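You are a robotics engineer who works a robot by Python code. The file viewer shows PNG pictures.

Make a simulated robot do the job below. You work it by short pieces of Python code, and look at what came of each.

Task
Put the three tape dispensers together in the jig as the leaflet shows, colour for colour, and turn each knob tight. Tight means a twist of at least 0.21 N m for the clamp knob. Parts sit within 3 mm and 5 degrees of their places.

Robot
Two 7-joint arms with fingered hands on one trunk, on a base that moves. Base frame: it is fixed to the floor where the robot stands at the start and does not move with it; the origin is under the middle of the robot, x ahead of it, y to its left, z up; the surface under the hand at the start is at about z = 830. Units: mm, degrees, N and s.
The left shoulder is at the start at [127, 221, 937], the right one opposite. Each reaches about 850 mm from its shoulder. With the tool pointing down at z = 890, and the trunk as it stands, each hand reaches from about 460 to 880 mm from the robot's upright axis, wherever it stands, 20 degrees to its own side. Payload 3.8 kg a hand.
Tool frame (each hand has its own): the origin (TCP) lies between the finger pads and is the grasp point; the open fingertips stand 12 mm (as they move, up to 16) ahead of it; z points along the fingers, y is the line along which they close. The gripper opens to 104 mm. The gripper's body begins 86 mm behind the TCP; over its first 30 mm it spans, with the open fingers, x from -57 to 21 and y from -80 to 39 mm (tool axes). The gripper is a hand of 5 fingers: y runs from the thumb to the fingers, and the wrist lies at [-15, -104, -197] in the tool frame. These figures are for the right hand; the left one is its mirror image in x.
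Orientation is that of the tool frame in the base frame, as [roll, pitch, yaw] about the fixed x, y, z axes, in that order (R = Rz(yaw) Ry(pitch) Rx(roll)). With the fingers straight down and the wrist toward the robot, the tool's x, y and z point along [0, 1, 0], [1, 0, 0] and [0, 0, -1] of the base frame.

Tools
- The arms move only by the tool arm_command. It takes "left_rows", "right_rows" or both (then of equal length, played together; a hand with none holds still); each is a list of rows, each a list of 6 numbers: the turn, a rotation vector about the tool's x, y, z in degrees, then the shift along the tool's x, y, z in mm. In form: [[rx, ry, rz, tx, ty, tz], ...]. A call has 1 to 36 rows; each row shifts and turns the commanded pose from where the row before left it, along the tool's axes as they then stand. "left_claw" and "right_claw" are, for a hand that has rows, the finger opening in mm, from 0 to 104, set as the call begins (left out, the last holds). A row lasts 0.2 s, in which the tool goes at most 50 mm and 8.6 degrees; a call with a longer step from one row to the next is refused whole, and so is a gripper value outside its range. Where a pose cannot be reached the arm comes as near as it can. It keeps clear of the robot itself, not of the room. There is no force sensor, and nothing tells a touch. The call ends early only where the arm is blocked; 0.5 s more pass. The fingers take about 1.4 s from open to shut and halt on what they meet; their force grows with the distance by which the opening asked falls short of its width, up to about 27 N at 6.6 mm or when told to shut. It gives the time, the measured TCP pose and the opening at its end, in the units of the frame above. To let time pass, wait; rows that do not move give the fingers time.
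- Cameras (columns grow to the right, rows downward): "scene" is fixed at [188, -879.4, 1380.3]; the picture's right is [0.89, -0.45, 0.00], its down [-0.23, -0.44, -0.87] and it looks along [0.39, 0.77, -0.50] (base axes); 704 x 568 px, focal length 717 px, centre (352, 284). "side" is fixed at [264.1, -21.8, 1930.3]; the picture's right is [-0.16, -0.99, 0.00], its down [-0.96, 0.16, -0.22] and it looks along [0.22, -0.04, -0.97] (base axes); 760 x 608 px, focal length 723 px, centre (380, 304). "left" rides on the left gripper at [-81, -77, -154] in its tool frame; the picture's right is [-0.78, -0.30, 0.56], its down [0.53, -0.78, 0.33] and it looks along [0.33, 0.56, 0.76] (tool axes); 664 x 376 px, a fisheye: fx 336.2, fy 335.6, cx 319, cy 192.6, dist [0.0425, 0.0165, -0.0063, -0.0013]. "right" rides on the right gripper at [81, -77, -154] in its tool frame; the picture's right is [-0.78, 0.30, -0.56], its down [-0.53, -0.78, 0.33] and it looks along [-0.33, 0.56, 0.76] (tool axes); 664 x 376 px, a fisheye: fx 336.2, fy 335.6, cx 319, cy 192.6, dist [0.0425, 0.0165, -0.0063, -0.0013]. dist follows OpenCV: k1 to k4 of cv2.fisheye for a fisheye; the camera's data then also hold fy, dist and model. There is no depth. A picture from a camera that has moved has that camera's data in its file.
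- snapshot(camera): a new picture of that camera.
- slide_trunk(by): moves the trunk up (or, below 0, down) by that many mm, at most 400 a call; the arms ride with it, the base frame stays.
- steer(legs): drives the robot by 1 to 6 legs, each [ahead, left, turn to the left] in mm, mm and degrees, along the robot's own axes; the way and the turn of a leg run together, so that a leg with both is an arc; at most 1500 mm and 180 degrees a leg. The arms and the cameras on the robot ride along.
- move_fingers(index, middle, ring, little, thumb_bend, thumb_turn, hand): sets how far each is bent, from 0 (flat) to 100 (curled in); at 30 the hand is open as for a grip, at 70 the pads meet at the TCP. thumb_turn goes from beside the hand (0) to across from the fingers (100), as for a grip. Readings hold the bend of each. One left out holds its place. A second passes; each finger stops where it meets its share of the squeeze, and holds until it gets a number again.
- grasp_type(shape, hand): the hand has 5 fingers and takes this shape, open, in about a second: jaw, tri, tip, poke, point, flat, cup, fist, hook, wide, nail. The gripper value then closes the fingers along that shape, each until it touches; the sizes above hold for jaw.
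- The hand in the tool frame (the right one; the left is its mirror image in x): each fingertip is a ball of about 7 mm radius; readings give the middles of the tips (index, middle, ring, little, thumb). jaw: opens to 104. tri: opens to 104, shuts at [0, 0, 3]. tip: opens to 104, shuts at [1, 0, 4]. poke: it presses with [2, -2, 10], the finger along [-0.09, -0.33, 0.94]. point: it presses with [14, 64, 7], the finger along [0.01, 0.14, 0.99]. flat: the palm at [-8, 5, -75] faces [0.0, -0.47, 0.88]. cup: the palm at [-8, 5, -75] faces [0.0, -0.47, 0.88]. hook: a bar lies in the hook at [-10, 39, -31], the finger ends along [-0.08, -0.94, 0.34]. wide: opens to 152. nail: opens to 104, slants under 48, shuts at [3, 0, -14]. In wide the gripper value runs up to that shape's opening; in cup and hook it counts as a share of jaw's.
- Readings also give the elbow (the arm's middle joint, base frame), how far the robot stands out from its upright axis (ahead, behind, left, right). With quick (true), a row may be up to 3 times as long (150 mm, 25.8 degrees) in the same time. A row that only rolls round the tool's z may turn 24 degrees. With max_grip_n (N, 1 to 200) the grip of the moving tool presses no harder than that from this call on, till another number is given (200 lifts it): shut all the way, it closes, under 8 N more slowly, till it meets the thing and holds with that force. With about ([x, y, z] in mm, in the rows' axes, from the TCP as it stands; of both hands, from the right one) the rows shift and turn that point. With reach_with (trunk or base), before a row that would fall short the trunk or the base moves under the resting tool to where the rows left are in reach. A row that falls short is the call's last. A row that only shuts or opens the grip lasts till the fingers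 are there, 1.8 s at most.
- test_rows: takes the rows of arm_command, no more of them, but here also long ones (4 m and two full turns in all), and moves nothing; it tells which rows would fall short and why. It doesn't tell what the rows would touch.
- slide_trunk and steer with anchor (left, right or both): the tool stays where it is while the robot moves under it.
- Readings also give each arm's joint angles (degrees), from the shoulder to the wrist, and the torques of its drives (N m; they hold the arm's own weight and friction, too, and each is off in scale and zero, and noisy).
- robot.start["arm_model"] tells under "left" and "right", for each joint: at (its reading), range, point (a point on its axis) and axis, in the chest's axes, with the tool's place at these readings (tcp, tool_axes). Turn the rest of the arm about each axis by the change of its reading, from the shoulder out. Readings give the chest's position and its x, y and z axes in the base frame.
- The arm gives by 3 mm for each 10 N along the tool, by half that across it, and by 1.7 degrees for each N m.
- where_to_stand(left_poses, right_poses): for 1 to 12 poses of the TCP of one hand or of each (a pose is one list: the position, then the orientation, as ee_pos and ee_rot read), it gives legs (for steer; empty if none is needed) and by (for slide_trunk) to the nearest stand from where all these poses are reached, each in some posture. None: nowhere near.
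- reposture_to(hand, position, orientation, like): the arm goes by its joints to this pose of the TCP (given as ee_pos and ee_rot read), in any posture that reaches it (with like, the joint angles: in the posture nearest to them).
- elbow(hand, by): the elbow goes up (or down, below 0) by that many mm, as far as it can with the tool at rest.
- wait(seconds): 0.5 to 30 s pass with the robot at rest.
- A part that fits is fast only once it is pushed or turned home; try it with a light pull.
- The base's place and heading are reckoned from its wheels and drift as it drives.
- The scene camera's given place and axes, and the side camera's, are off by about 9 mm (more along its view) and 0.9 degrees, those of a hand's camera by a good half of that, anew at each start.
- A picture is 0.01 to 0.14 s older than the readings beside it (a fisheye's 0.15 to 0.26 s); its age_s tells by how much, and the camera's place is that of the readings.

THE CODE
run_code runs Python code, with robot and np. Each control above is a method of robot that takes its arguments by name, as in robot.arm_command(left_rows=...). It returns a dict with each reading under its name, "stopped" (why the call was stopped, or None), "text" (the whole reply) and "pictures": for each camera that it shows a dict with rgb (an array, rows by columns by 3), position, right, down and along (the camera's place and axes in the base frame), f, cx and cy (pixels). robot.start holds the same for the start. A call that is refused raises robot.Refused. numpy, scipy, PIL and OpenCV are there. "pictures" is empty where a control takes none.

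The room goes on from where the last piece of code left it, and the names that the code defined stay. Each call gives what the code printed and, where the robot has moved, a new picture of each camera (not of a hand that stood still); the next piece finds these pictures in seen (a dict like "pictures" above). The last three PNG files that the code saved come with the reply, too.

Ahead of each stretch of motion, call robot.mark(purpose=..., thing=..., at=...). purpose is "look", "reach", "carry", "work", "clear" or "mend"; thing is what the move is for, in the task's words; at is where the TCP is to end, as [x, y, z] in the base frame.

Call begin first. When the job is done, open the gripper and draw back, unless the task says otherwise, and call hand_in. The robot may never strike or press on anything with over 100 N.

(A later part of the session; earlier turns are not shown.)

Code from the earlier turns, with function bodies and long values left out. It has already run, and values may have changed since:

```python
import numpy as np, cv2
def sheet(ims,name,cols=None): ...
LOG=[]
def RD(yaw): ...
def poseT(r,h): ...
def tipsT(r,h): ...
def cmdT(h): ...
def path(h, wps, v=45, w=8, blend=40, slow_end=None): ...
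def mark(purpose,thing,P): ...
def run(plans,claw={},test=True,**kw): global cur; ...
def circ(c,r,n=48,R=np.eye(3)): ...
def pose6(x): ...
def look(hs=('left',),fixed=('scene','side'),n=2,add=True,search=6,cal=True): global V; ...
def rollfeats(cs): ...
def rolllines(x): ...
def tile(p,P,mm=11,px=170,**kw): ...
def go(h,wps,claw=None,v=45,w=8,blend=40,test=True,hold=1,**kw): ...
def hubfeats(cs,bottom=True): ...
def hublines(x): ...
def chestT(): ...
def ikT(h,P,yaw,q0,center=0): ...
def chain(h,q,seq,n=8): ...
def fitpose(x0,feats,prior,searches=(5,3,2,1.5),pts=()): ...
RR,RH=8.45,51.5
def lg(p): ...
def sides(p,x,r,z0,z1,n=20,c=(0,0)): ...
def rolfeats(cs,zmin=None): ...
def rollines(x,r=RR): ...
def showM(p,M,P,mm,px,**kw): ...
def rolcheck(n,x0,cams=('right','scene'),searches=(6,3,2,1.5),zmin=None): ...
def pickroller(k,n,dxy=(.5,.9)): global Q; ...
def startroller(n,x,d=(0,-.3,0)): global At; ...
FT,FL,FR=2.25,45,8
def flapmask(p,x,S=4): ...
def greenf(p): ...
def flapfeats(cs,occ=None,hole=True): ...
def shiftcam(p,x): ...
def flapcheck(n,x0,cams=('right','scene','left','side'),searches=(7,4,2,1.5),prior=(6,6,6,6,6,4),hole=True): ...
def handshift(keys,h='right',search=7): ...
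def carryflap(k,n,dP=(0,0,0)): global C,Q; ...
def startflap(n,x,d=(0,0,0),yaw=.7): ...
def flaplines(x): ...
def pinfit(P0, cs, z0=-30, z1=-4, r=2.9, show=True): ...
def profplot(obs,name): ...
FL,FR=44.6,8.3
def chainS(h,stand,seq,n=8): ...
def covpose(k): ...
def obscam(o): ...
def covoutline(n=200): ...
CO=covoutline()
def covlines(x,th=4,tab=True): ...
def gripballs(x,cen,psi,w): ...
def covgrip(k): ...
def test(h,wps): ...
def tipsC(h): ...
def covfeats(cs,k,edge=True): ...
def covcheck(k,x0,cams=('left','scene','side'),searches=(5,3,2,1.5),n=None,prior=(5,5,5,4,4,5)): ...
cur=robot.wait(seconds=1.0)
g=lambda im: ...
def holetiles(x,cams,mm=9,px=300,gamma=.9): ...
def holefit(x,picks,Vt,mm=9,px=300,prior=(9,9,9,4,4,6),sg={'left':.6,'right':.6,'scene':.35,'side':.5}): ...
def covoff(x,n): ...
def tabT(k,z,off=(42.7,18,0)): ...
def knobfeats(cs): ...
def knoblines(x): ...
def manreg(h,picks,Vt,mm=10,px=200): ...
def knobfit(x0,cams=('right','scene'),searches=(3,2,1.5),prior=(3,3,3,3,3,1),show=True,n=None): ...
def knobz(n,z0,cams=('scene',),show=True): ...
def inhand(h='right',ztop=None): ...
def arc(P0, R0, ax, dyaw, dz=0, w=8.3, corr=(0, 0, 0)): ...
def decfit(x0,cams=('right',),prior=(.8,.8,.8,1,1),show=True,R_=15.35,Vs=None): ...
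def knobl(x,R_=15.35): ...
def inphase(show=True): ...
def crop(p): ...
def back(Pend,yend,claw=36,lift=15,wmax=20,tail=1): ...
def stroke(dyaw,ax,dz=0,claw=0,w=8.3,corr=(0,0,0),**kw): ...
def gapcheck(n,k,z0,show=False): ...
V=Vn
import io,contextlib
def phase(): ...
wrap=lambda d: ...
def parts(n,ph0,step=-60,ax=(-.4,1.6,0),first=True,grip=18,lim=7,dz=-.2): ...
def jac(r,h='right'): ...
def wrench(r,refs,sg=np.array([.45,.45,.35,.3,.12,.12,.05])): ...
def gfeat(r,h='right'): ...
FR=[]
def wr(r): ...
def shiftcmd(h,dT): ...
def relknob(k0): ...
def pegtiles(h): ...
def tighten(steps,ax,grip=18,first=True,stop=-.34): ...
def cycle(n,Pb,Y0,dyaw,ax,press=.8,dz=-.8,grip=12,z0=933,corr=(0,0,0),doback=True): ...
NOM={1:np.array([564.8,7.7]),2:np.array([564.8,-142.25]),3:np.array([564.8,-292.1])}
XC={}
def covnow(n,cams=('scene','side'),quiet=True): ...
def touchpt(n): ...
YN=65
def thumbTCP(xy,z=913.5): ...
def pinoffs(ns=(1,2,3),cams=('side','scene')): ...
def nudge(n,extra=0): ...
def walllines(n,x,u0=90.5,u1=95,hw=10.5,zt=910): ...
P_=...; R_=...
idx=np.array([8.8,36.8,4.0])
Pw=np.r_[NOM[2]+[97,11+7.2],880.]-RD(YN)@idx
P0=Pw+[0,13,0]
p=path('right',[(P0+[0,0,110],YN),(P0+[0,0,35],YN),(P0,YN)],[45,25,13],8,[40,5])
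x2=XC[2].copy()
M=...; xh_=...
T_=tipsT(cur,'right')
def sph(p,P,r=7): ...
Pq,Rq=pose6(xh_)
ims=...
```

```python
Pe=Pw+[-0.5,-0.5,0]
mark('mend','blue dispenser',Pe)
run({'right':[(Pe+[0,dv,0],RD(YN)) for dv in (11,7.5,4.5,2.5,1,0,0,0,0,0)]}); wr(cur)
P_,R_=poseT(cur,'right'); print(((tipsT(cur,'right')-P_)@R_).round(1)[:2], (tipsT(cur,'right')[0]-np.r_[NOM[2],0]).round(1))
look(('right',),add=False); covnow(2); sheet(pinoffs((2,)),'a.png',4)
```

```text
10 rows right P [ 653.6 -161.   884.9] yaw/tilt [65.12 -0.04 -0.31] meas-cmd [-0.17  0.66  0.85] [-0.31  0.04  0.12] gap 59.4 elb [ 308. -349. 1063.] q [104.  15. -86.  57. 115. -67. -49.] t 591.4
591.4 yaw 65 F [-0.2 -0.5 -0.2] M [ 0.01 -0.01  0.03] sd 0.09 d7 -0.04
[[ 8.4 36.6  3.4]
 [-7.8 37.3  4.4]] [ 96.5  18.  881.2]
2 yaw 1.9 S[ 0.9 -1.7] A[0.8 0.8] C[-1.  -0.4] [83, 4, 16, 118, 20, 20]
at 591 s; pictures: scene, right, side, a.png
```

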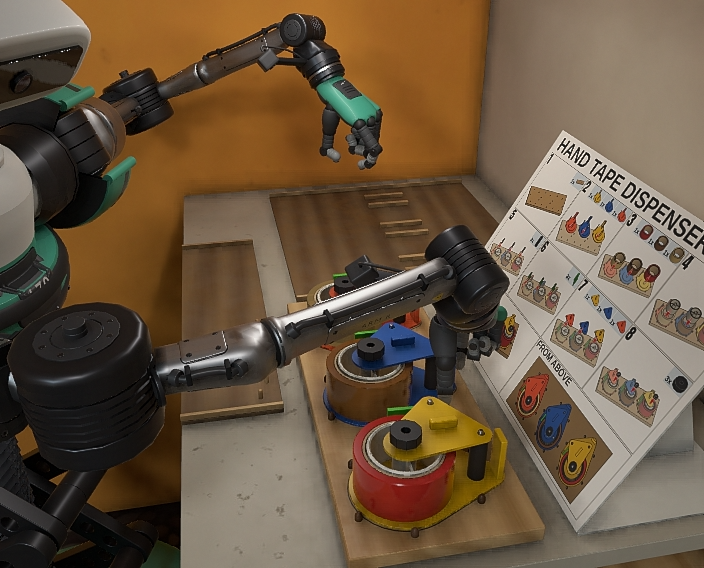

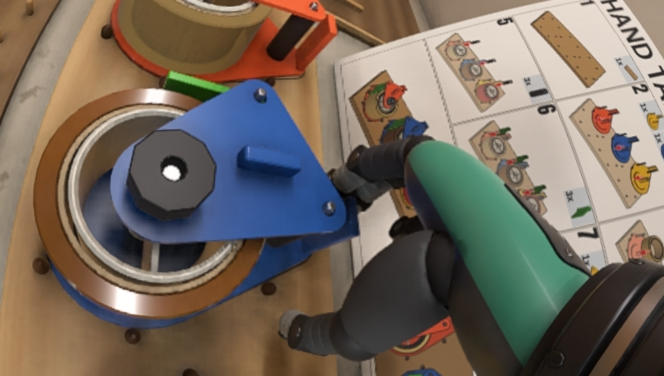

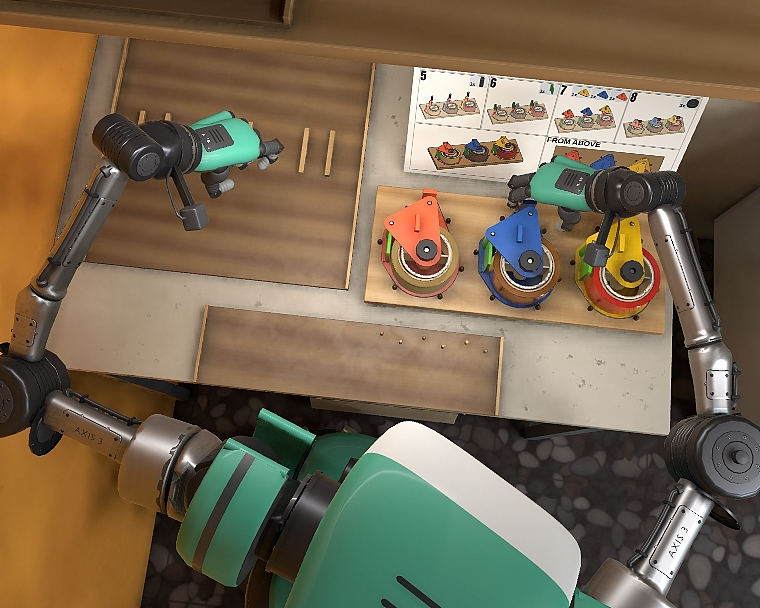

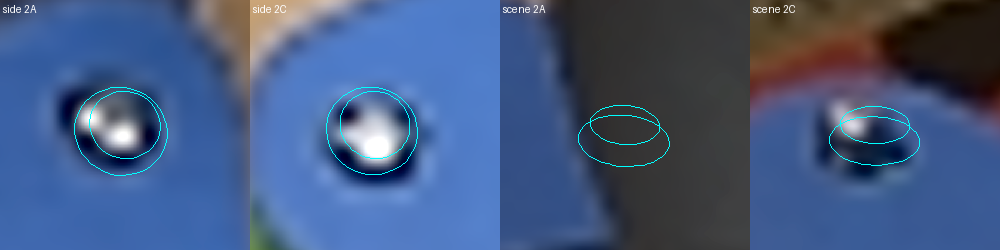

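```python
look(('right',),n=5,add=False)
ims=[];ims2=[]
for n in (1,2,3):
    x0=np.r_[XC[n][:2]-[.5,0],907.5,0,0,0]
    with contextlib.redirect_stdout(io.StringIO()): x,M=fitpose(x0,rollfeats([V['scene'],V['side']]),np.array([4,4,2,.3,.3,.01]),searches=(3,2,1.5))
    print(n,'roll',x.round(1),'off',(x[:2]-NOM[n]).round(1),[len(m[1]) for m in M])
    ims.append(tile(V['side'],x[:3],60,420,lines=rolllines(x)[:2],gamma=.8))
    Pq,Rq=pose6(XC[n]); Cn=(Pq+Rq@np.array([40,54.5,0.]))[:2]
    with contextlib.redirect_stdout(io.StringIO()): xf_,M=fitpose(np.r_[Cn,911.5,0,0,0],flapfeats([V['scene'],V['side']],hole=False),np.array([.7,.7,1,.3,.3,6.]),searches=(6,3,2,1.5))
    print('  flap',xf_.round(1),'off',(xf_[:2]-NOM[n]-[40,54.5]).round(1),[len(m[1]) for m in M])
    ims2.append(tile(V['side'],xf_[:3]-[18,0,20],45,420,lines=flaplines(xf_),lines2=flaplines(np.r_[NOM[n]+[40,54.5],911.5,0,0,0])[3:4],gamma=.7))
sheet(ims+ims2,'a.png',3)
```

```text
1 roll [564.6   8.1 905.7   0.9   0.    0. ] off [-0.2  0.4] [26, 47]
Traceback (most recent call last):
  File "code253", line 9, in <module>
    with contextlib.redirect_stdout(io.StringIO()): xf_,M=fitpose(np.r_[Cn,911.5,0,0,0],flapfeats([V['scene'],V['side']],hole=False),np.array([.7,.7,1,.3,.3,6.]),searches=(6,3,2,1.5))
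                                                          ~~~~~~~^^^^^^^^^^^^^^^^^^^^^^^^^^^^^^^^^^^^^^^^^^^^^^^^^^^^^^^^^^^^^^^^^^^^^^^^^^^^^^^^^^^^^^^^^^^^^^^^^^^^^^^^^^^^^^^^^^^^^^
  File "code90", line 5, in fitpose
    for p,Pm,Nm,F,sign,thr,test,sg in feats(x):
                                      ~~~~~^^^
  File "code103", line 21, in feats
    Pm.append(np.array([FR*np.cos(a),FR*np.sin(a),z])); Nm.append(np.array([np.cos(a),np.sin(a),zs*.7])/1.22); Tm.append(np.array([-np.sin(a),np.cos(a),0]))
                        ~~^~~~~~~~~~
TypeError: can't multiply sequence by non-int of type 'numpy.float64'
at 591 s; pictures: none, as the robot has not moved
```

```python
print(type(FR),FT,FL,RH); FRsave=FR; FR=8.
ims=[];ims2=[]
for n in (1,2,3):
    x0=np.r_[XC[n][:2]-[.5,0],907.5,0,0,0]
    with contextlib.redirect_stdout(io.StringIO()): x,M=fitpose(x0,rollfeats([V['scene'],V['side']]),np.array([4,4,2,.3,.3,.01]),searches=(3,2,1.5))
    print(n,'roll',x.round(1),'off',(x[:2]-NOM[n]).round(1),[len(m[1]) for m in M])
    ims.append(tile(V['side'],x[:3],60,420,lines=rolllines(x)[:2],gamma=.8))
    Pq,Rq=pose6(XC[n]); Cn=(Pq+Rq@np.array([40,54.5,0.]))[:2]
    try:
        with contextlib.redirect_stdout(io.StringIO()): xf_,M=fitpose(np.r_[Cn,911.5,0,0,0],flapfeats([V['scene'],V['side']],hole=False),np.array([.7,.7,1,.3,.3,6.]),searches=(6,3,2,1.5))
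        print('  flap',xf_.round(1),'off',(xf_[:2]-NOM[n]-[40,54.5]).round(1),[len(m[1]) for m in M])
    except Exception as e: print(e); xf_=np.r_[Cn,911.5,0,0,0]
    ims2.append(tile(V['side'],xf_[:3]-[18,0,20],45,420,lines=flaplines(xf_),lines2=flaplines(np.r_[NOM[n]+[40,54.5],911.5,0,0,0])[3:4],gamma=.7))
sheet(ims+ims2,'a.png',3)
```

```text
<class 'list'> 2.25 44.6 51.5
1 roll [564.6   8.1 905.7   0.9   0.    0. ] off [-0.2  0.4] [26, 47]
  flap [603.7  62.4 911.7  -0.1  -0.1  -0.4] off [-1.1  0.2] [10, 26]
2 roll [ 564.1 -143.2  907.6   -0.4   -0.1    0. ] off [-0.7 -1. ] [57, 58]
  flap [603.5 -87.9 911.8   0.1  -0.   -1.4] off [-1.3 -0.1] [13, 49]
3 roll [ 565.  -289.8  907.4    0.5    1.3   -0. ] off [0.2 2.3] [57, 63]
  flap [ 606.9 -239.5  911.7   -0.     0.    -7.5] off [ 2.1 -1.9] [12, 43]
at 591 s; pictures: a.png
```

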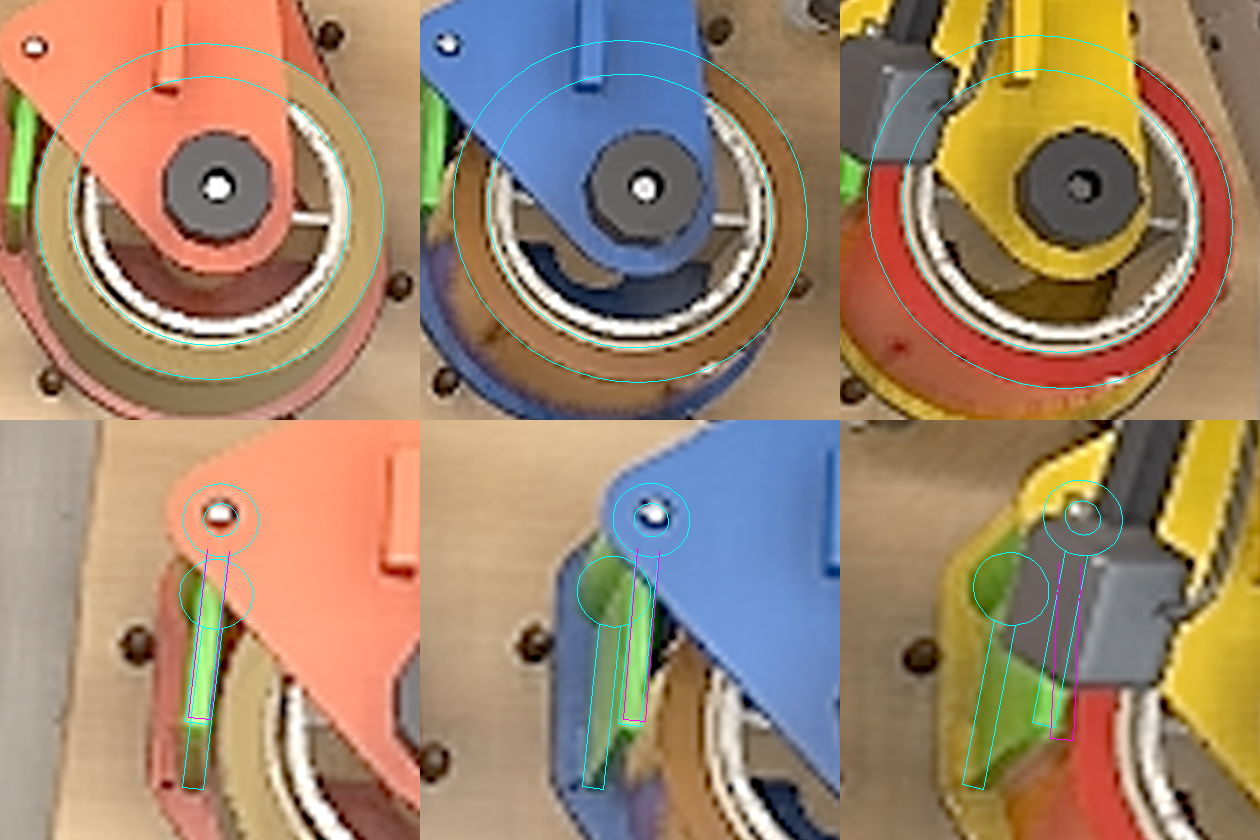

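```python
Pc,Rc=cmdT('right'); Pv=np.array([604,-212,985.]); YF=10
test('right',[(Pc+[0,11,0],YN),(Pc+[0,12,90],YN),(Pv,YF),(Pv-[0,0,78],YF)])
mark('clear','blue dispenser',Pv)
go('right',[(Pc+[0,11,0],YN),(Pc+[0,12,101],YN),(Pv,YF)],v=[8,25,40],blend=[3,25]); wr(cur)
look(('right',),n=4,add=False)
for n in (2,3): covnow(n)
x3=XC[3].copy()
with contextlib.redirect_stdout(io.StringIO()): xh_,M=fitpose(x3,covfeats([V['right']],'y'),np.array([5,5,3,.3,.3,1]),searches=(12,8,5,3,2))
print(x3.round(1),xh_.round(1),[len(m[1]) for m in M])
Pq,Rq=pose6(xh_); Cn=Pq+Rq@np.array([40,54.5,0.])
sheet([tile(V['right'],Cn-[22,10,15],55,640,lines=flaplines(np.r_[Cn[:2],Cn[2]-4.2,0,0,xh_[5]-x3[5]])+[CO@Rq.T+Pq],gamma=.8),
       tile(V['side'],Cn-[22,10,15],55,640,lines=flaplines(np.r_[NOM[3]+[41.7,54.7],911.7,0,0,0]),gamma=.8)],'a.png',2)
```

```text
every row is in reach
right fingertips at the last pose, as now bent (base frame): [[563.0, -362.0, 898.0], [561.0, -379.0, 898.0], [516.0, -391.0, 957.0], [513.0, -402.0, 963.0], [487.0, -363.0, 899.0]]
15 rows right P [ 605.6 -213.1  985.9] yaw/tilt [10.12  0.08  0.12] meas-cmd [ 1.56 -1.1   0.85] [ 0.12 -0.08  0.12] gap 59.4 elb [ 225. -419. 1164.] q [ 128.   34. -102.   94.   91.  -58.   32.] t 594.8
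594.8 yaw 10 F [ 0.7  0.4 -0.9] M [-0.1   0.    0.05] sd 0.09 d7 -0.08
2 yaw 1.7 S[ 0.7 -1.6] A[0.7 0.7] C[-0.9 -0.4] [91, 18, 112, 20, 20]
3 yaw -1.1 S[1.2 1. ] A[ 1.2 -0.5] C[2.2 0.2] [76, 18, 16, 35, 7]
[ 566.  -291.1  916.4   -1.3    0.9   -1.1] [ 569.5 -293.7  908.     7.     1.     2. ] [29, 6, 18]
at 595 s; pictures: scene, right, side, a.png
```

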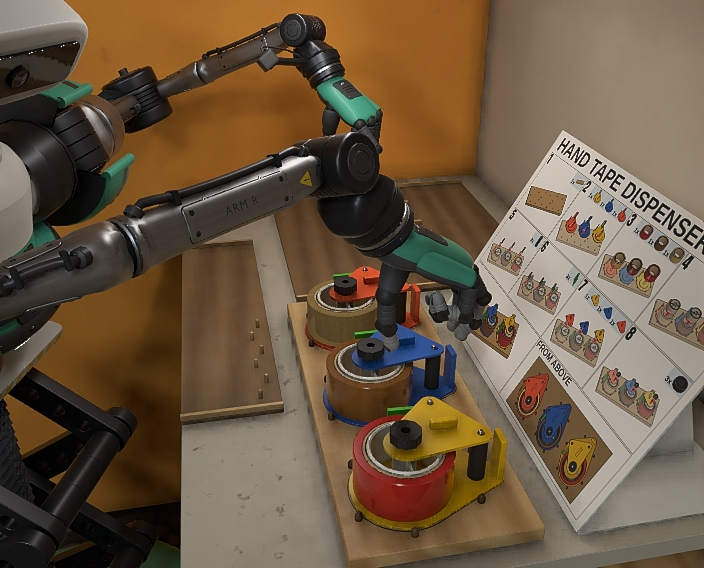

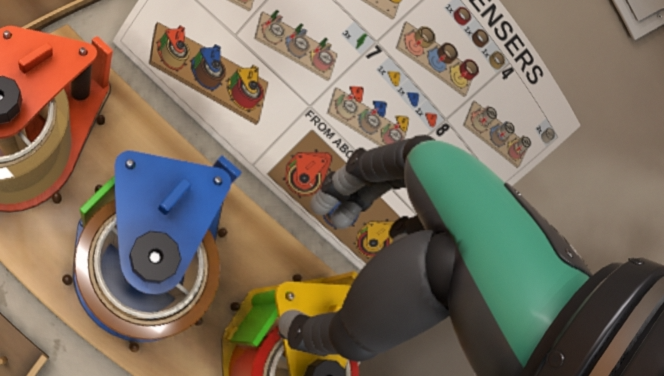

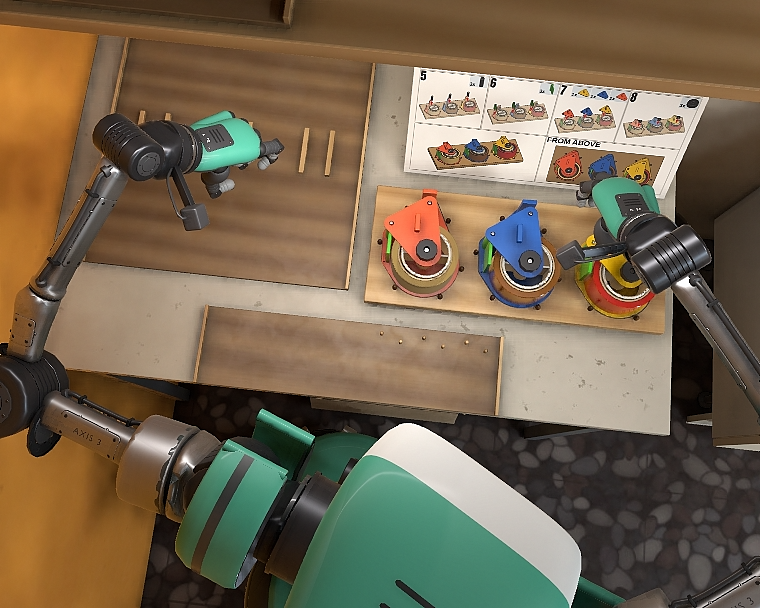

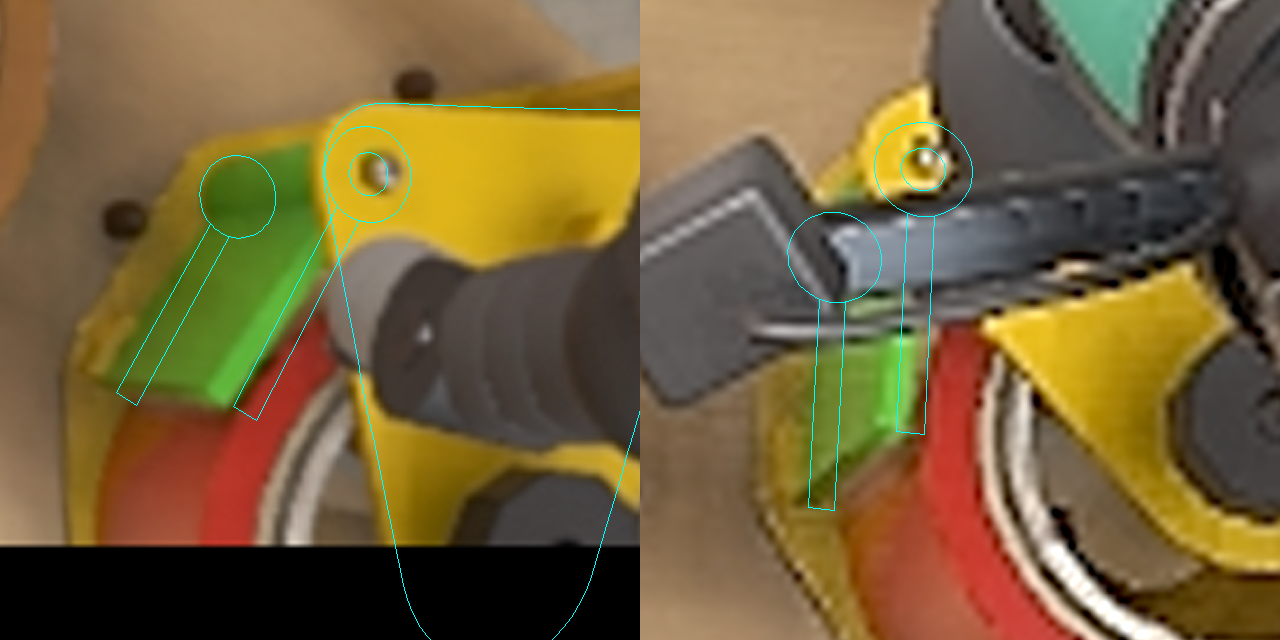

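```python
pegtiles('right')
```

```text
at 595 s; pictures: a.png
```

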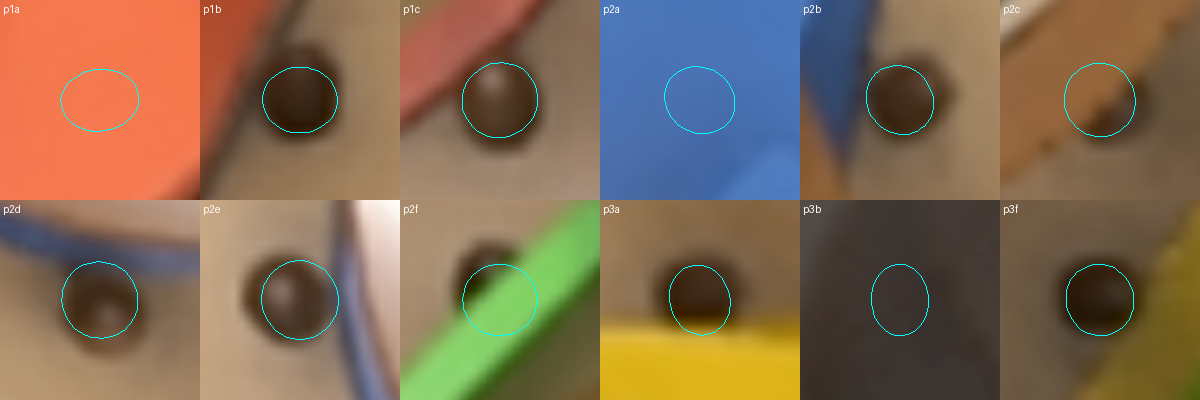

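```python
V['right'],sh=handshift(['p1b','p1c','p2b','p2d','p2e','p3a','p3f'])
for cams in (('right',),('right','scene','side')):
    xf_,M=fitpose(np.r_[NOM[3]+[41.7,54.5],911.7,0,0,-5],flapfeats([V[c] for c in cams],hole=False),np.array([1.5,1.5,.5,.3,.3,6.]),searches=(5,3,2,1.5))
    print('  flap',xf_.round(1),'off',(xf_[:2]-NOM[3]-[40,54.5]).round(1),[len(m[1]) for m in M])
sheet([tile(V[c],xf_[:3]-[22,0,20],45,460,lines=flaplines(xf_),lines2=[circ(np.r_[NOM[3]+[41.7,54.7],917],2.75)],gamma=.8) for c in ('right','side','scene')],'a.png',3)
with contextlib.redirect_stdout(io.StringIO()): xb_,M=fitpose(np.r_[NOM[2]+[39,54.2],911.7,0,0,0],flapfeats([V[c] for c in ('right','scene','side')],hole=False),np.array([1.5,1.5,.5,.3,.3,6.]),searches=(5,3,2,1.5))
print('blue flap',xb_.round(1),(xb_[:2]-NOM[2]-[40,54.5]).round(1))
print(tipsC('right').round(1))
```

```text
{'p1b': array([-1. , -0.8]), 'p1c': array([0.2, 0.8]), 'p2b': array([-1. ,  0.2]), 'p2d': array([-0.4, -2.3]), 'p2e': array([-0. ,  0.4]), 'p3a': array([ 0.1, -1. ]), 'p3f': array([-0.2, -0.2])}
shift [ 0.21 -0.53  0.44  0.06  0.21 -0.2 ] [ 0.6  1.9 -1.1 -0.8  1.1 -1.1  0.7  4.1 -0.2 -0.5 -0.9  0.7 -0.2 -0.5  0.1 -0.2  0.2  0.2  0.7 -0.7]
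fit [ 611.51 -245.54  893.75    0.98   -1.06   -2.88] sd [0.65 0.97 2.74 0.42 0.77 0.77] n [67] med 0.6
  flap [ 611.5 -245.5  893.7    1.    -1.1   -2.9] off [ 6.7 -7.9] [67]
fit [ 607.16 -240.02  911.77    0.13    0.05   -7.72] sd [0.29 0.33 0.26 0.29 0.29 0.55] n [57, 12, 23] med 0.61
  flap [ 607.2 -240.   911.8    0.1    0.    -7.7] off [ 2.4 -2.4] [57, 12, 23]
blue flap [603.6 -87.7 912.    0.1  -0.   -1. ] [-1.2  0.1]
[[ 639.1 -199.   982.3]
 [ 643.8 -214.9  981.8]
 [ 603.8 -239.3 1040.8]
 [ 603.  -250.9 1048. ]
 [ 568.4 -220.1  983.5]]
at 595 s; pictures: a.png
```

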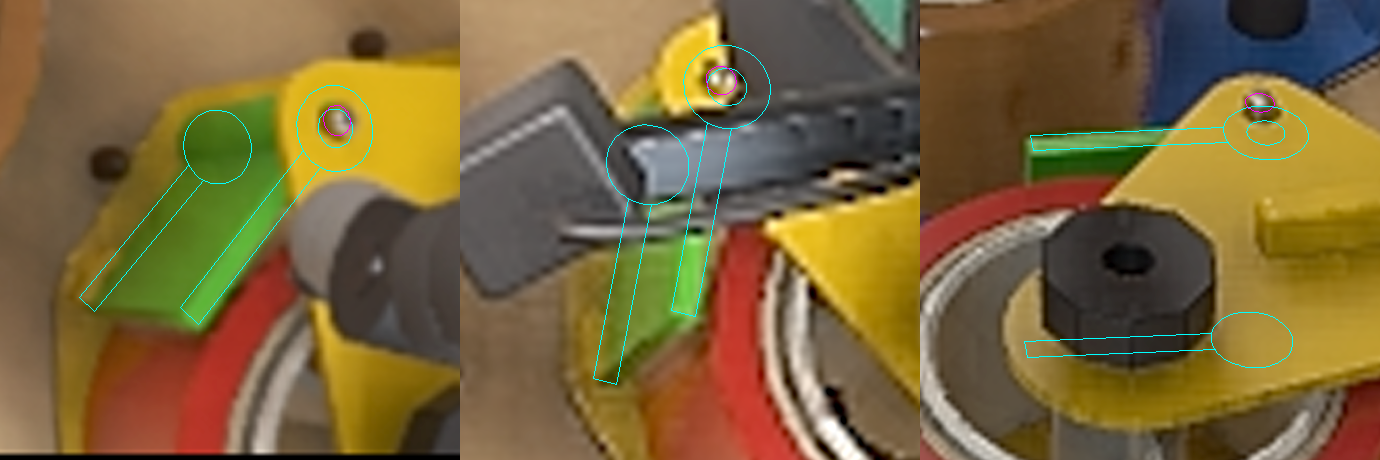

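```python
Pd_=np.array([607.5,-212.5,908.5])
mark('mend','flap of the yellow dispenser',Pd_+[0,-9,0])
go('right',[(Pd_+[0,0,25],YF),(Pd_,YF)],v=[25,11],blend=3); wr(cur)
look(('right',),n=4,add=False); pegtiles('right')
V['right'],sh=handshift(['p2b','p2c','p2d','p3a','p3f','p3e'])
print(tipsC('right').round(1))
xf2,M=fitpose(np.r_[NOM[3]+[41.7,54.5],911.7,0,0,-5],flapfeats([V[c] for c in ('right','scene','side')],hole=False),np.array([1.5,1.5,.5,.3,.3,6.]),searches=(5,3,2,1.5))
sheet([showM(V['right'],M,xf2[:3]-[22,0,20],45,800,lines=flaplines(xf2)+[sph(V['right'],tipsC('right')[4])],gamma=.8),tile(V['right'],xf2[:3]-[22,0,20],45,600,gamma=.7)],'b.png',2)
```

```text
7 rows right P [ 608.2 -212.7  908.1] yaw/tilt [10.22  0.08  0.12] meas-cmd [ 0.74 -0.17 -0.45] [ 0.12 -0.08  0.22] gap 59.4 elb [ 233. -423. 1140.] q [ 123.   34. -107.   96.   84.  -50.   37.] t 596.3
596.3 yaw 10 F [ 0.6  0.4 -0.7] M [-0.08 -0.01 -0.06] sd 0.09 d7 0.03
{'p2d': array([-0.6, -2.5]), 'p3a': array([-1.9, -2.1]), 'p3f': array([-1.2,  0. ])}
shift [-0.93 -1.05  1.37 -0.03 -0.01 -0.11] [-0.   0.3  0.5  1.2 -0.3 -3.8 -0.3 -0.3  0.7 -0.1 -0.  -0.4]
[[ 641.6 -199.3  905.7]
 [ 645.4 -214.8  905.1]
 [ 605.2 -239.4  964. ]
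 [ 604.5 -250.9  971.2]
 [ 570.  -220.4  906.4]]
fit [ 606.16 -240.36  911.31   -0.03    0.09   -9.52] sd [0.25 0.24 0.3  0.27 0.28 0.4 ] n [33, 12, 1] med 0.23
at 596 s; pictures: scene, right, side, a.png, b.png
```

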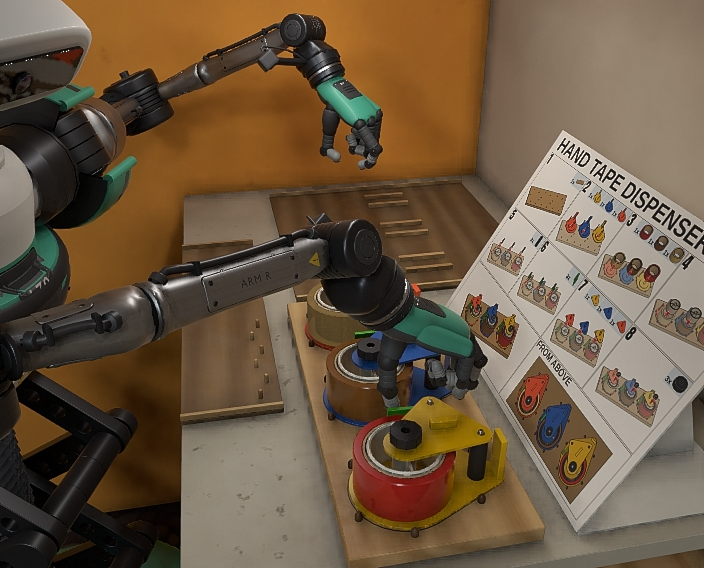

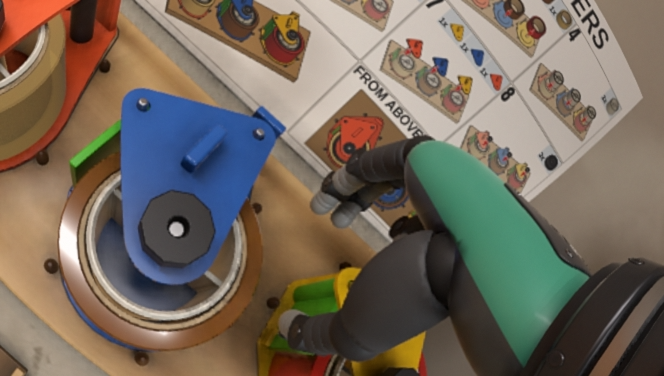

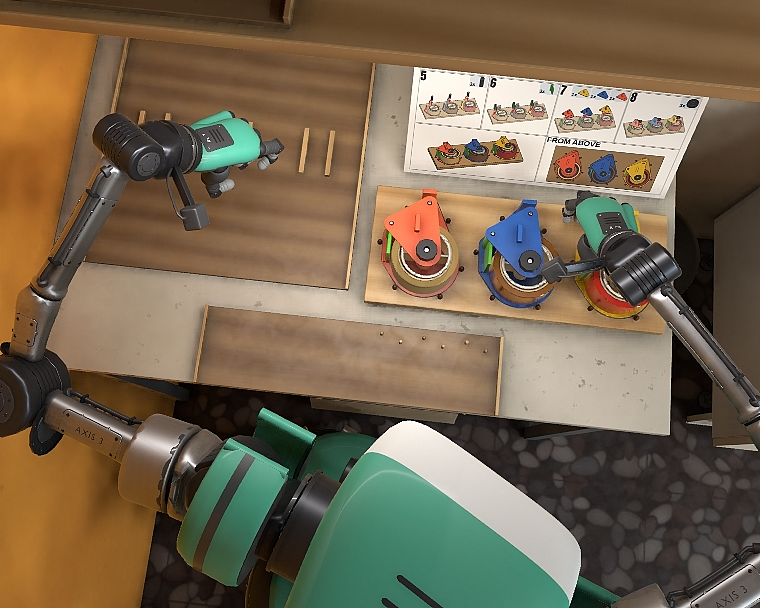

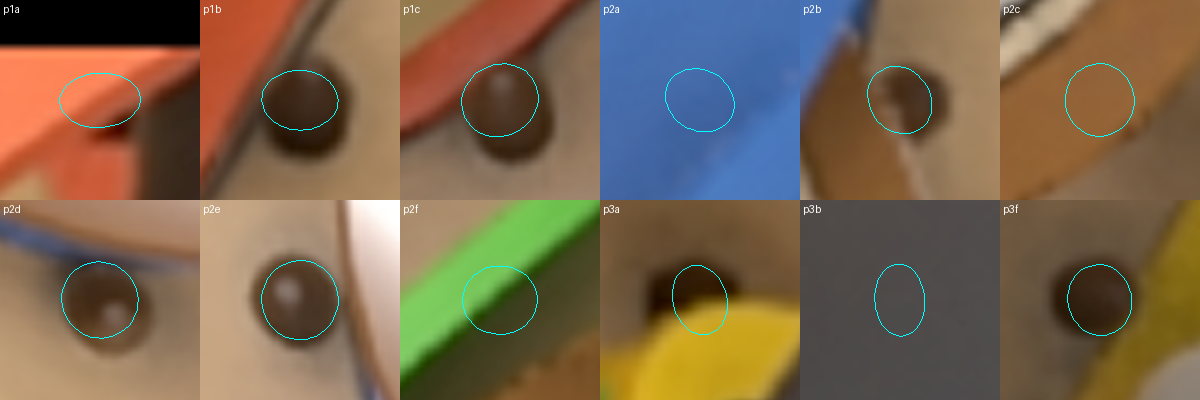

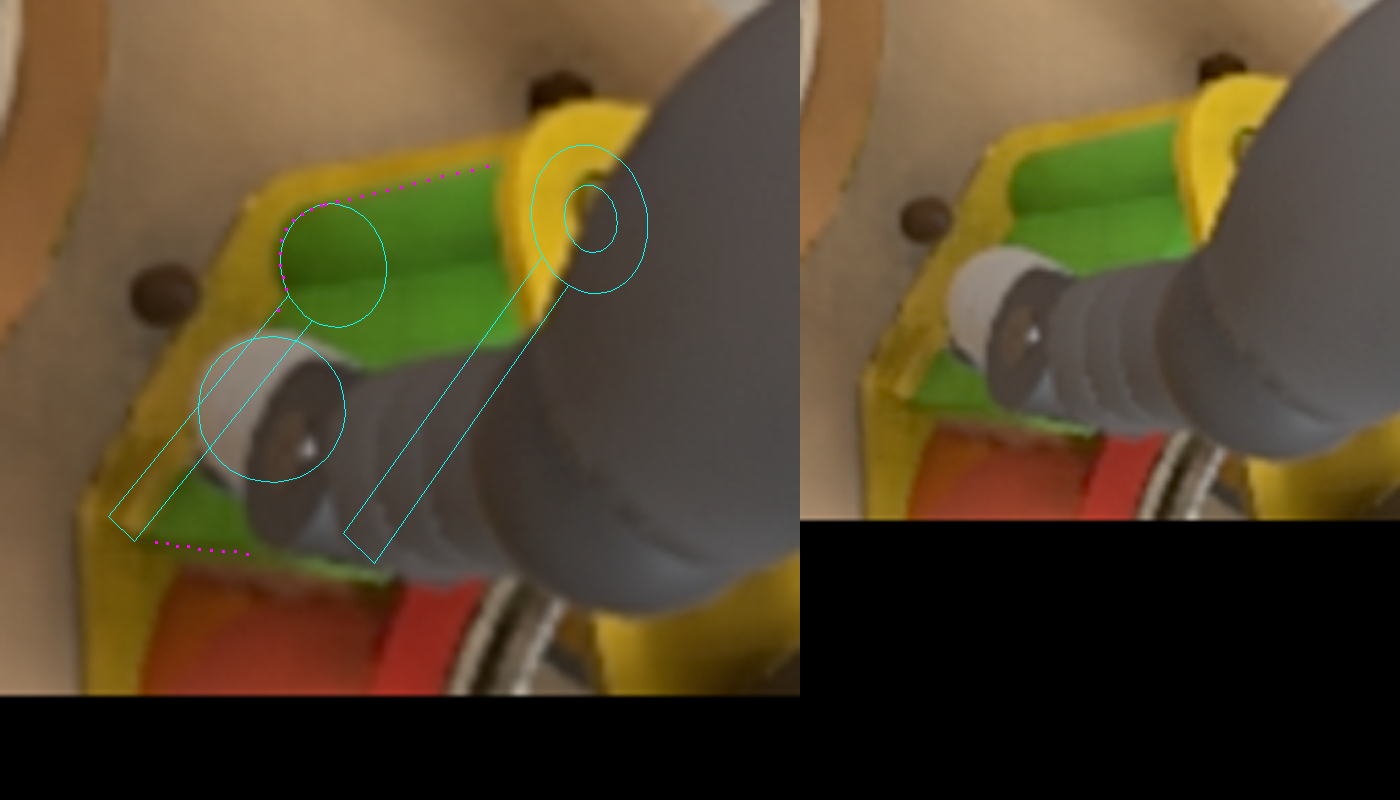

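```python
Pc,Rc=cmdT('right'); Pe=Pc+[0,-10,0]
mark('mend','flap of the yellow dispenser',Pe)
run({'right':[(Pc+[0,-dv,0],RD(YF)) for dv in (2.5,5.2,7.3,8.8,9.6,10,10,10)]}); wr(cur)
P_,R_=poseT(cur,'right'); print(((tipsT(cur,'right')-P_)@R_).round(1)[4])
look(('right',),n=4,add=False)
V['right'],sh=handshift(['p1c','p2b','p2d','p2e','p3f'])
print(tipsC('right').round(1)[4]); covnow(3)
xf3,M=fitpose(np.r_[NOM[3]+[41.7,53.5],911.7,0,0,-1],flapfeats([V[c] for c in ('right','scene','side')],hole=False),np.array([1.5,1.5,.5,.3,.3,6.]),searches=(5,3,2,1.5))
sheet([showM(V['right'],M,xf3[:3]-[22,0,20],45,700,lines=flaplines(xf3)+[sph(V['right'],tipsC('right')[4])],gamma=.8),tile(V['scene'],xf3[:3]-[22,0,5],45,700,lines=flaplines(xf3),gamma=.7)],'b.png',2)
```

```text
8 rows right P [ 608.1 -221.7  907.9] yaw/tilt [10.12  0.1   0.02] meas-cmd [ 0.56  0.76 -0.65] [ 0.02 -0.1   0.12] gap 59.4 elb [ 230. -428. 1136.] q [ 123.   35. -107.   96.   84.  -50.   35.] t 598.0
598.0 yaw 10 F [ 0.1 -0.3 -0.6] M [-0.01  0.    0.02] sd 0.09 d7 -0.03
[  0.  -37.9   2.9]
{'p1c': array([-0.5,  0.5]), 'p2b': array([ 1.4, -0.2]), 'p2d': array([-1.8, -2.9]), 'p2e': array([-2.7,  0.2]), 'p3f': array([-1.3,  0.4])}
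shift [ 0.74 -0.75  0.05  0.21  0.19  0.11] [-0.6 -0.7 -4.8  0.5  0.3  5.4  3.2 -0.7  0.1 -0.3  0.2 -0.3  0.   0.7  0.6  0.4]
[ 571.5 -229.2  905. ]
3 yaw -1.2 S[1. 1.] A[ 1.  -0.6] C[2.2 0.1] [73, 18, 14]
fit [ 607.47 -239.39  910.29   -0.04   -0.02   -3.77] sd [0.25 0.21 0.31 0.25 0.26 0.4 ] n [44, 11, 17] med 0.39
at 598 s; pictures: scene, right, side, b.png
```

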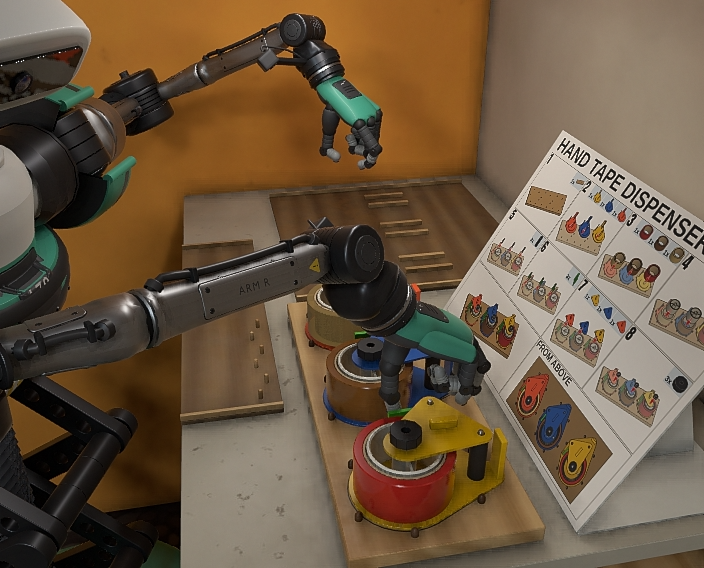

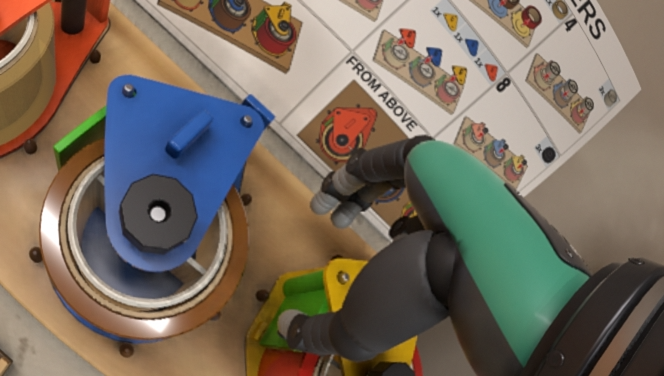

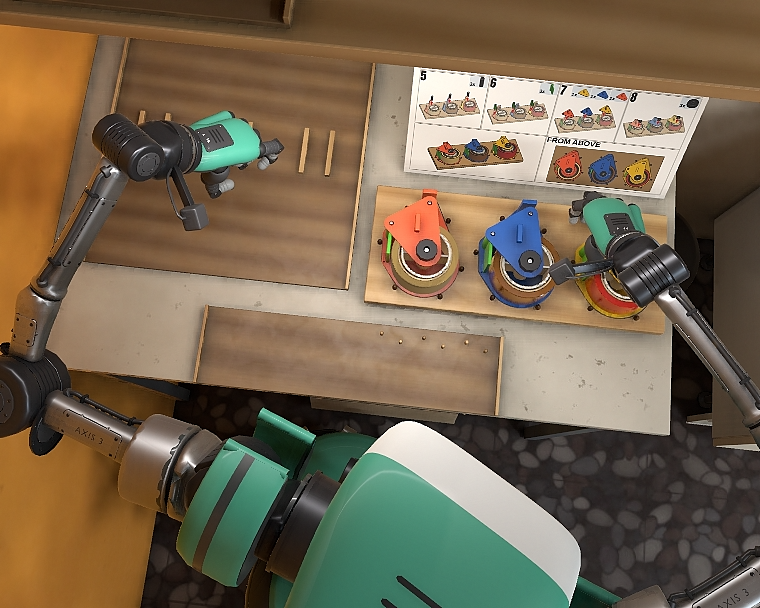

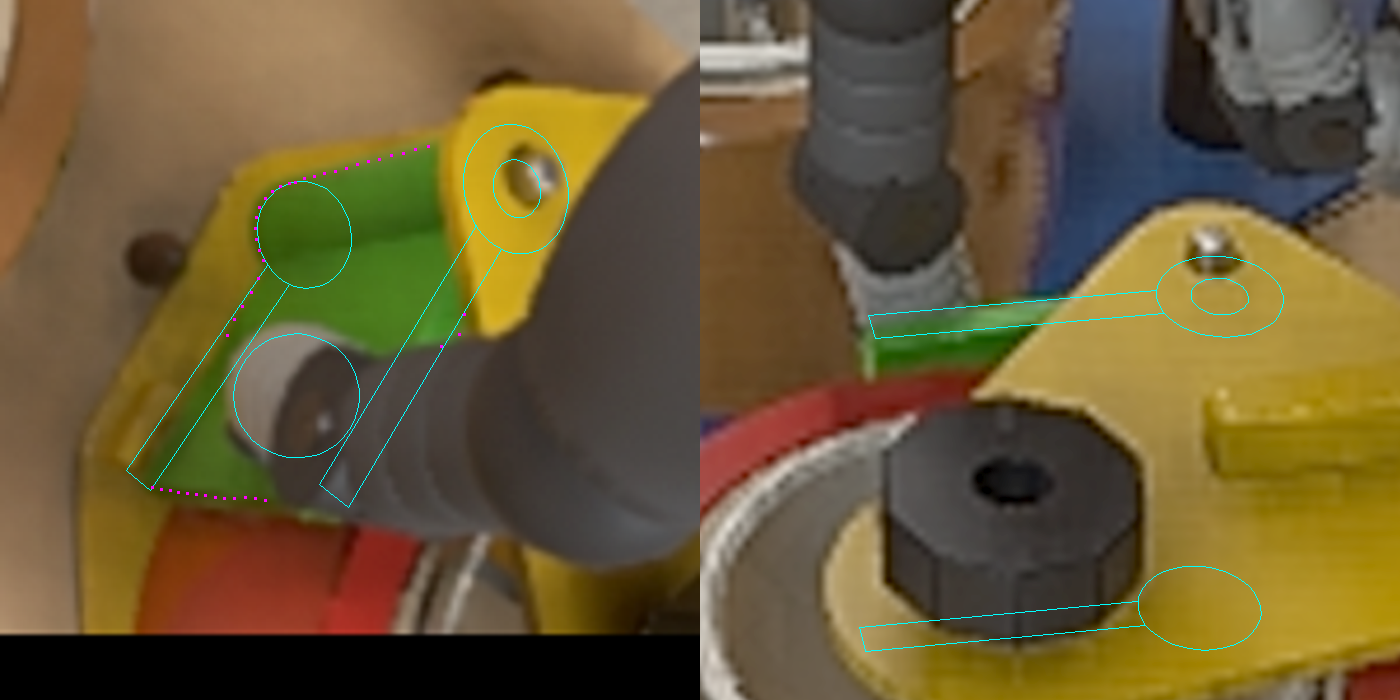

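```python
look(('right',),n=8,add=False)
ims=[]
for yw_ in (None,-4,0,4):
    x=np.r_[606.7,-238.3,911.7,0,0,yw_ or 0]
    ims.append(tile(V['scene'],np.array([580,-238,908.]),30,460,lines=[] if yw_ is None else flaplines(x)[3:4],gamma=.7))
ims.append(tile(V['side'],np.array([580,-238,890.]),45,460,lines=flaplines(np.r_[606.7,-238.3,911.7,0,0,0]),gamma=.7))
ims.append(tile(V['right'],np.array([580,-238,890.]),45,460,lines=flaplines(np.r_[606.7,-238.3,911.7,0,0,0]),gamma=.7))
sheet(ims,'a.png',3)
with contextlib.redirect_stdout(io.StringIO()): x,M=fitpose(np.r_[565,-290.5,907.5,0,0,0],rollfeats([V['scene']]),np.array([4,4,.2,.3,.3,.01]),searches=(3,2,1.5))
print('roll',x.round(1),(x[:2]-NOM[3]).round(1))
```

```text
roll [ 565.1 -291.6  907.5   -1.1    0.2   -0. ] [0.3 0.5]
at 598 s; pictures: a.png
```

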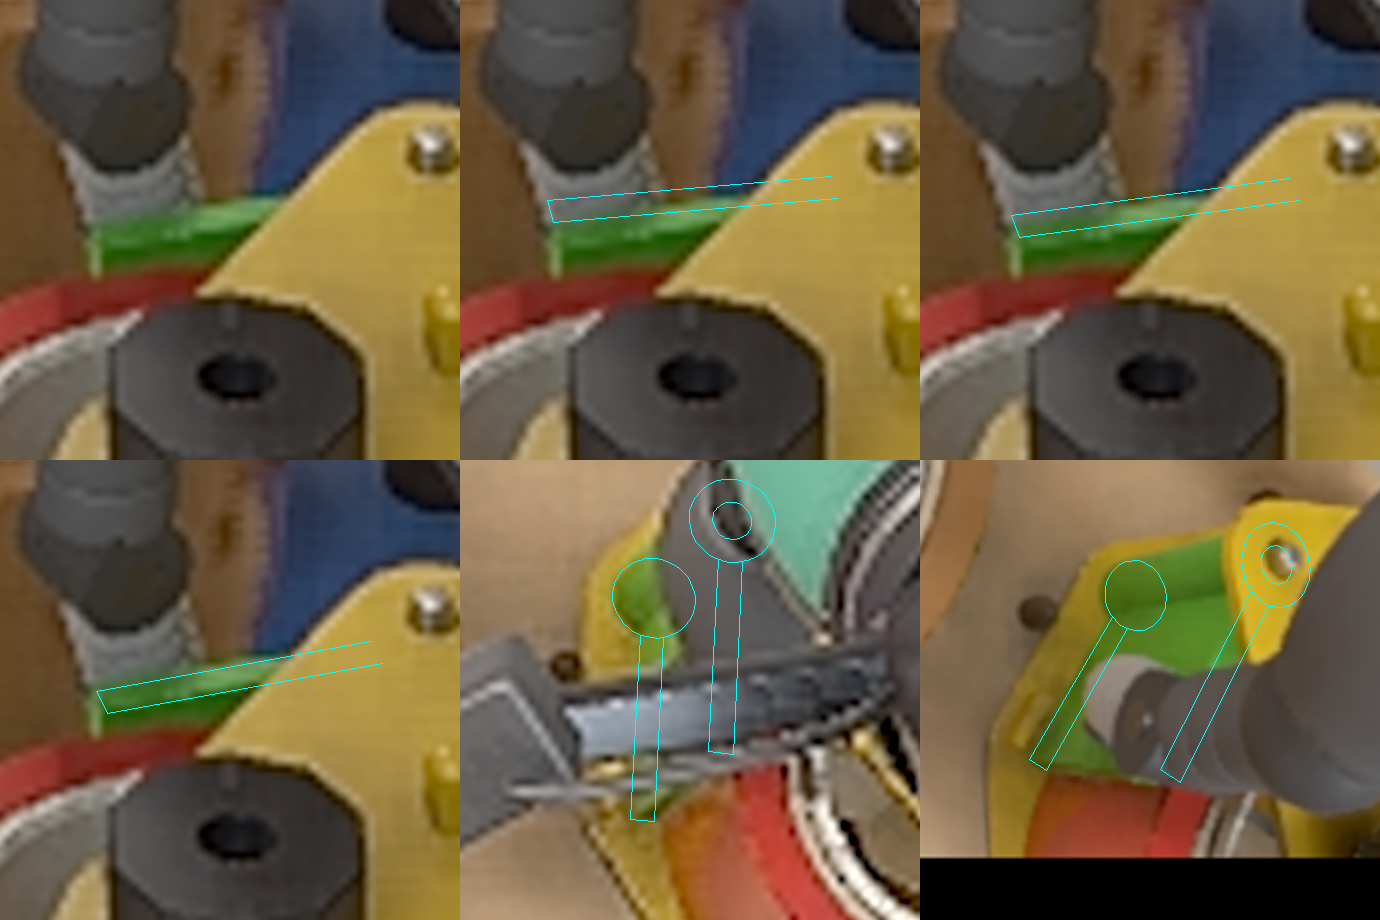

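```python
Pc,Rc=cmdT('right'); Pfin=np.array([420,-300,1020.])
mark('clear','yellow dispenser',Pfin)
p=path('right',[(Pc+[0,7,0],YF),(Pc+[0,8,95],YF),(Pfin,10)],[5,22,45],8,[2,35])
k=next(i for i,(P_,R_) in enumerate(p) if P_[2]>Pc[2]+55)+1
print([np.round(a[0]).tolist() for a in p],k)
run({'right':p[:k]}); run({'right':p[k:]+[p[-1]]},{'right':104})
look(('right',),n=6,add=False)
ims=[];ims2=[];ims3=[]
for n in (1,2,3):
    covnow(n)
    with contextlib.redirect_stdout(io.StringIO()): x,M=fitpose(np.r_[XC[n][:2]-[.5,0],907.5,0,0,0],rollfeats([V['scene'],V['side']]),np.array([4,4,2,.3,.3,.01]),searches=(3,2,1.5))
    print('  roll',x.round(1),'off',(x[:2]-NOM[n]).round(1),[len(m[1]) for m in M])
    Pq,Rq=pose6(XC[n]); Cn=(Pq+Rq@np.array([40,54.5,0.]))[:2]
    with contextlib.redirect_stdout(io.StringIO()): xf_,M=fitpose(np.r_[Cn,911.5,0,0,0],flapfeats([V['scene'],V['side']],hole=False),np.array([1,1,1,.3,.3,6.]),searches=(4,3,2,1.5))
    print('  flap',xf_.round(1),'off',(xf_[:2]-NOM[n]-[40,54.5]).round(1),[len(m[1]) for m in M])
    ims2.append(tile(V['side'],xf_[:3]-[18,0,20],45,420,lines=flaplines(xf_),lines2=flaplines(np.r_[NOM[n]+[40,54.5],911.5,0,0,0])[3:4],gamma=.7))
    ims3.append(tile(V['scene'],xf_[:3]-[22,0,3],35,420,lines=flaplines(xf_)[3:4],gamma=.7))
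    ims.append(tile(V['side'],xf_[:3]-[18,0,20],45,420,gamma=.7))
sheet(ims+ims2+ims3,'a.png',3)
```

```text
[[607.0, -220.0, 908.0], [607.0, -216.0, 909.0], [607.0, -215.0, 927.0], [607.0, -215.0, 948.0], [607.0, -215.0, 968.0], [604.0, -216.0, 988.0], [589.0, -223.0, 1003.0], [551.0, -240.0, 1008.0], [513.0, -258.0, 1012.0], [475.0, -275.0, 1015.0], [437.0, -292.0, 1018.0], [420.0, -300.0, 1020.0]] 5
5 rows right P [ 607.9 -213.8  968. ] yaw/tilt [10.12  0.08  0.12] meas-cmd [ 0.43  1.08 -0.39] [ 0.12 -0.08  0.12] gap 59.4 elb [ 228. -420. 1156.] q [ 126.   34. -103.   94.   90.  -56.   32.] t 599.5
8 rows right P [ 419.9 -299.2 1020.4] yaw/tilt [10.22  0.2   0.04] meas-cmd [-0.08  0.8   0.35] [ 0.04 -0.2   0.22] gap 97.7 elb [  45. -493. 1124.] q [138.  73. -98. 127.  97. -70.  26.] t 601.5
1 yaw 1.5 S[ 0.4 -0.5] A[0.4 1.5] C[-1.   0.5] [97, 18, 15, 58, 20, 20]
  roll [564.4   8.1 906.7  -0.1  -0.   -0. ] off [-0.4  0.4] [49, 46]
  flap [602.9  61.1 911.6  -0.    0.   -2.9] off [-1.9 -1.1] [10, 27]
2 yaw 1.8 S[ 0.7 -1.7] A[0.7 0.8] C[-1.1 -0.4] [104, 18, 17, 111, 20, 20]
  roll [ 564.1 -143.3  907.6   -0.5   -0.2    0. ] off [-0.7 -1.1] [58, 56]
  flap [603.4 -87.8 912.    0.1  -0.   -1.3] off [-1.4 -0. ] [13, 53]
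3 yaw -1.0 S[1.3 0.9] A[ 1.3 -0.4] C[2.3 0.2] [79, 17, 16, 73, 20, 20]
  roll [ 566.1 -288.3  904.4   -0.8    0.1   -0. ] off [1.3 3.8] [61, 45]
  flap [ 607.3 -239.6  911.7    0.     0.    -2.1] off [ 2.5 -2. ] [11, 60]
at 604 s; pictures: scene, right, side, a.png
```

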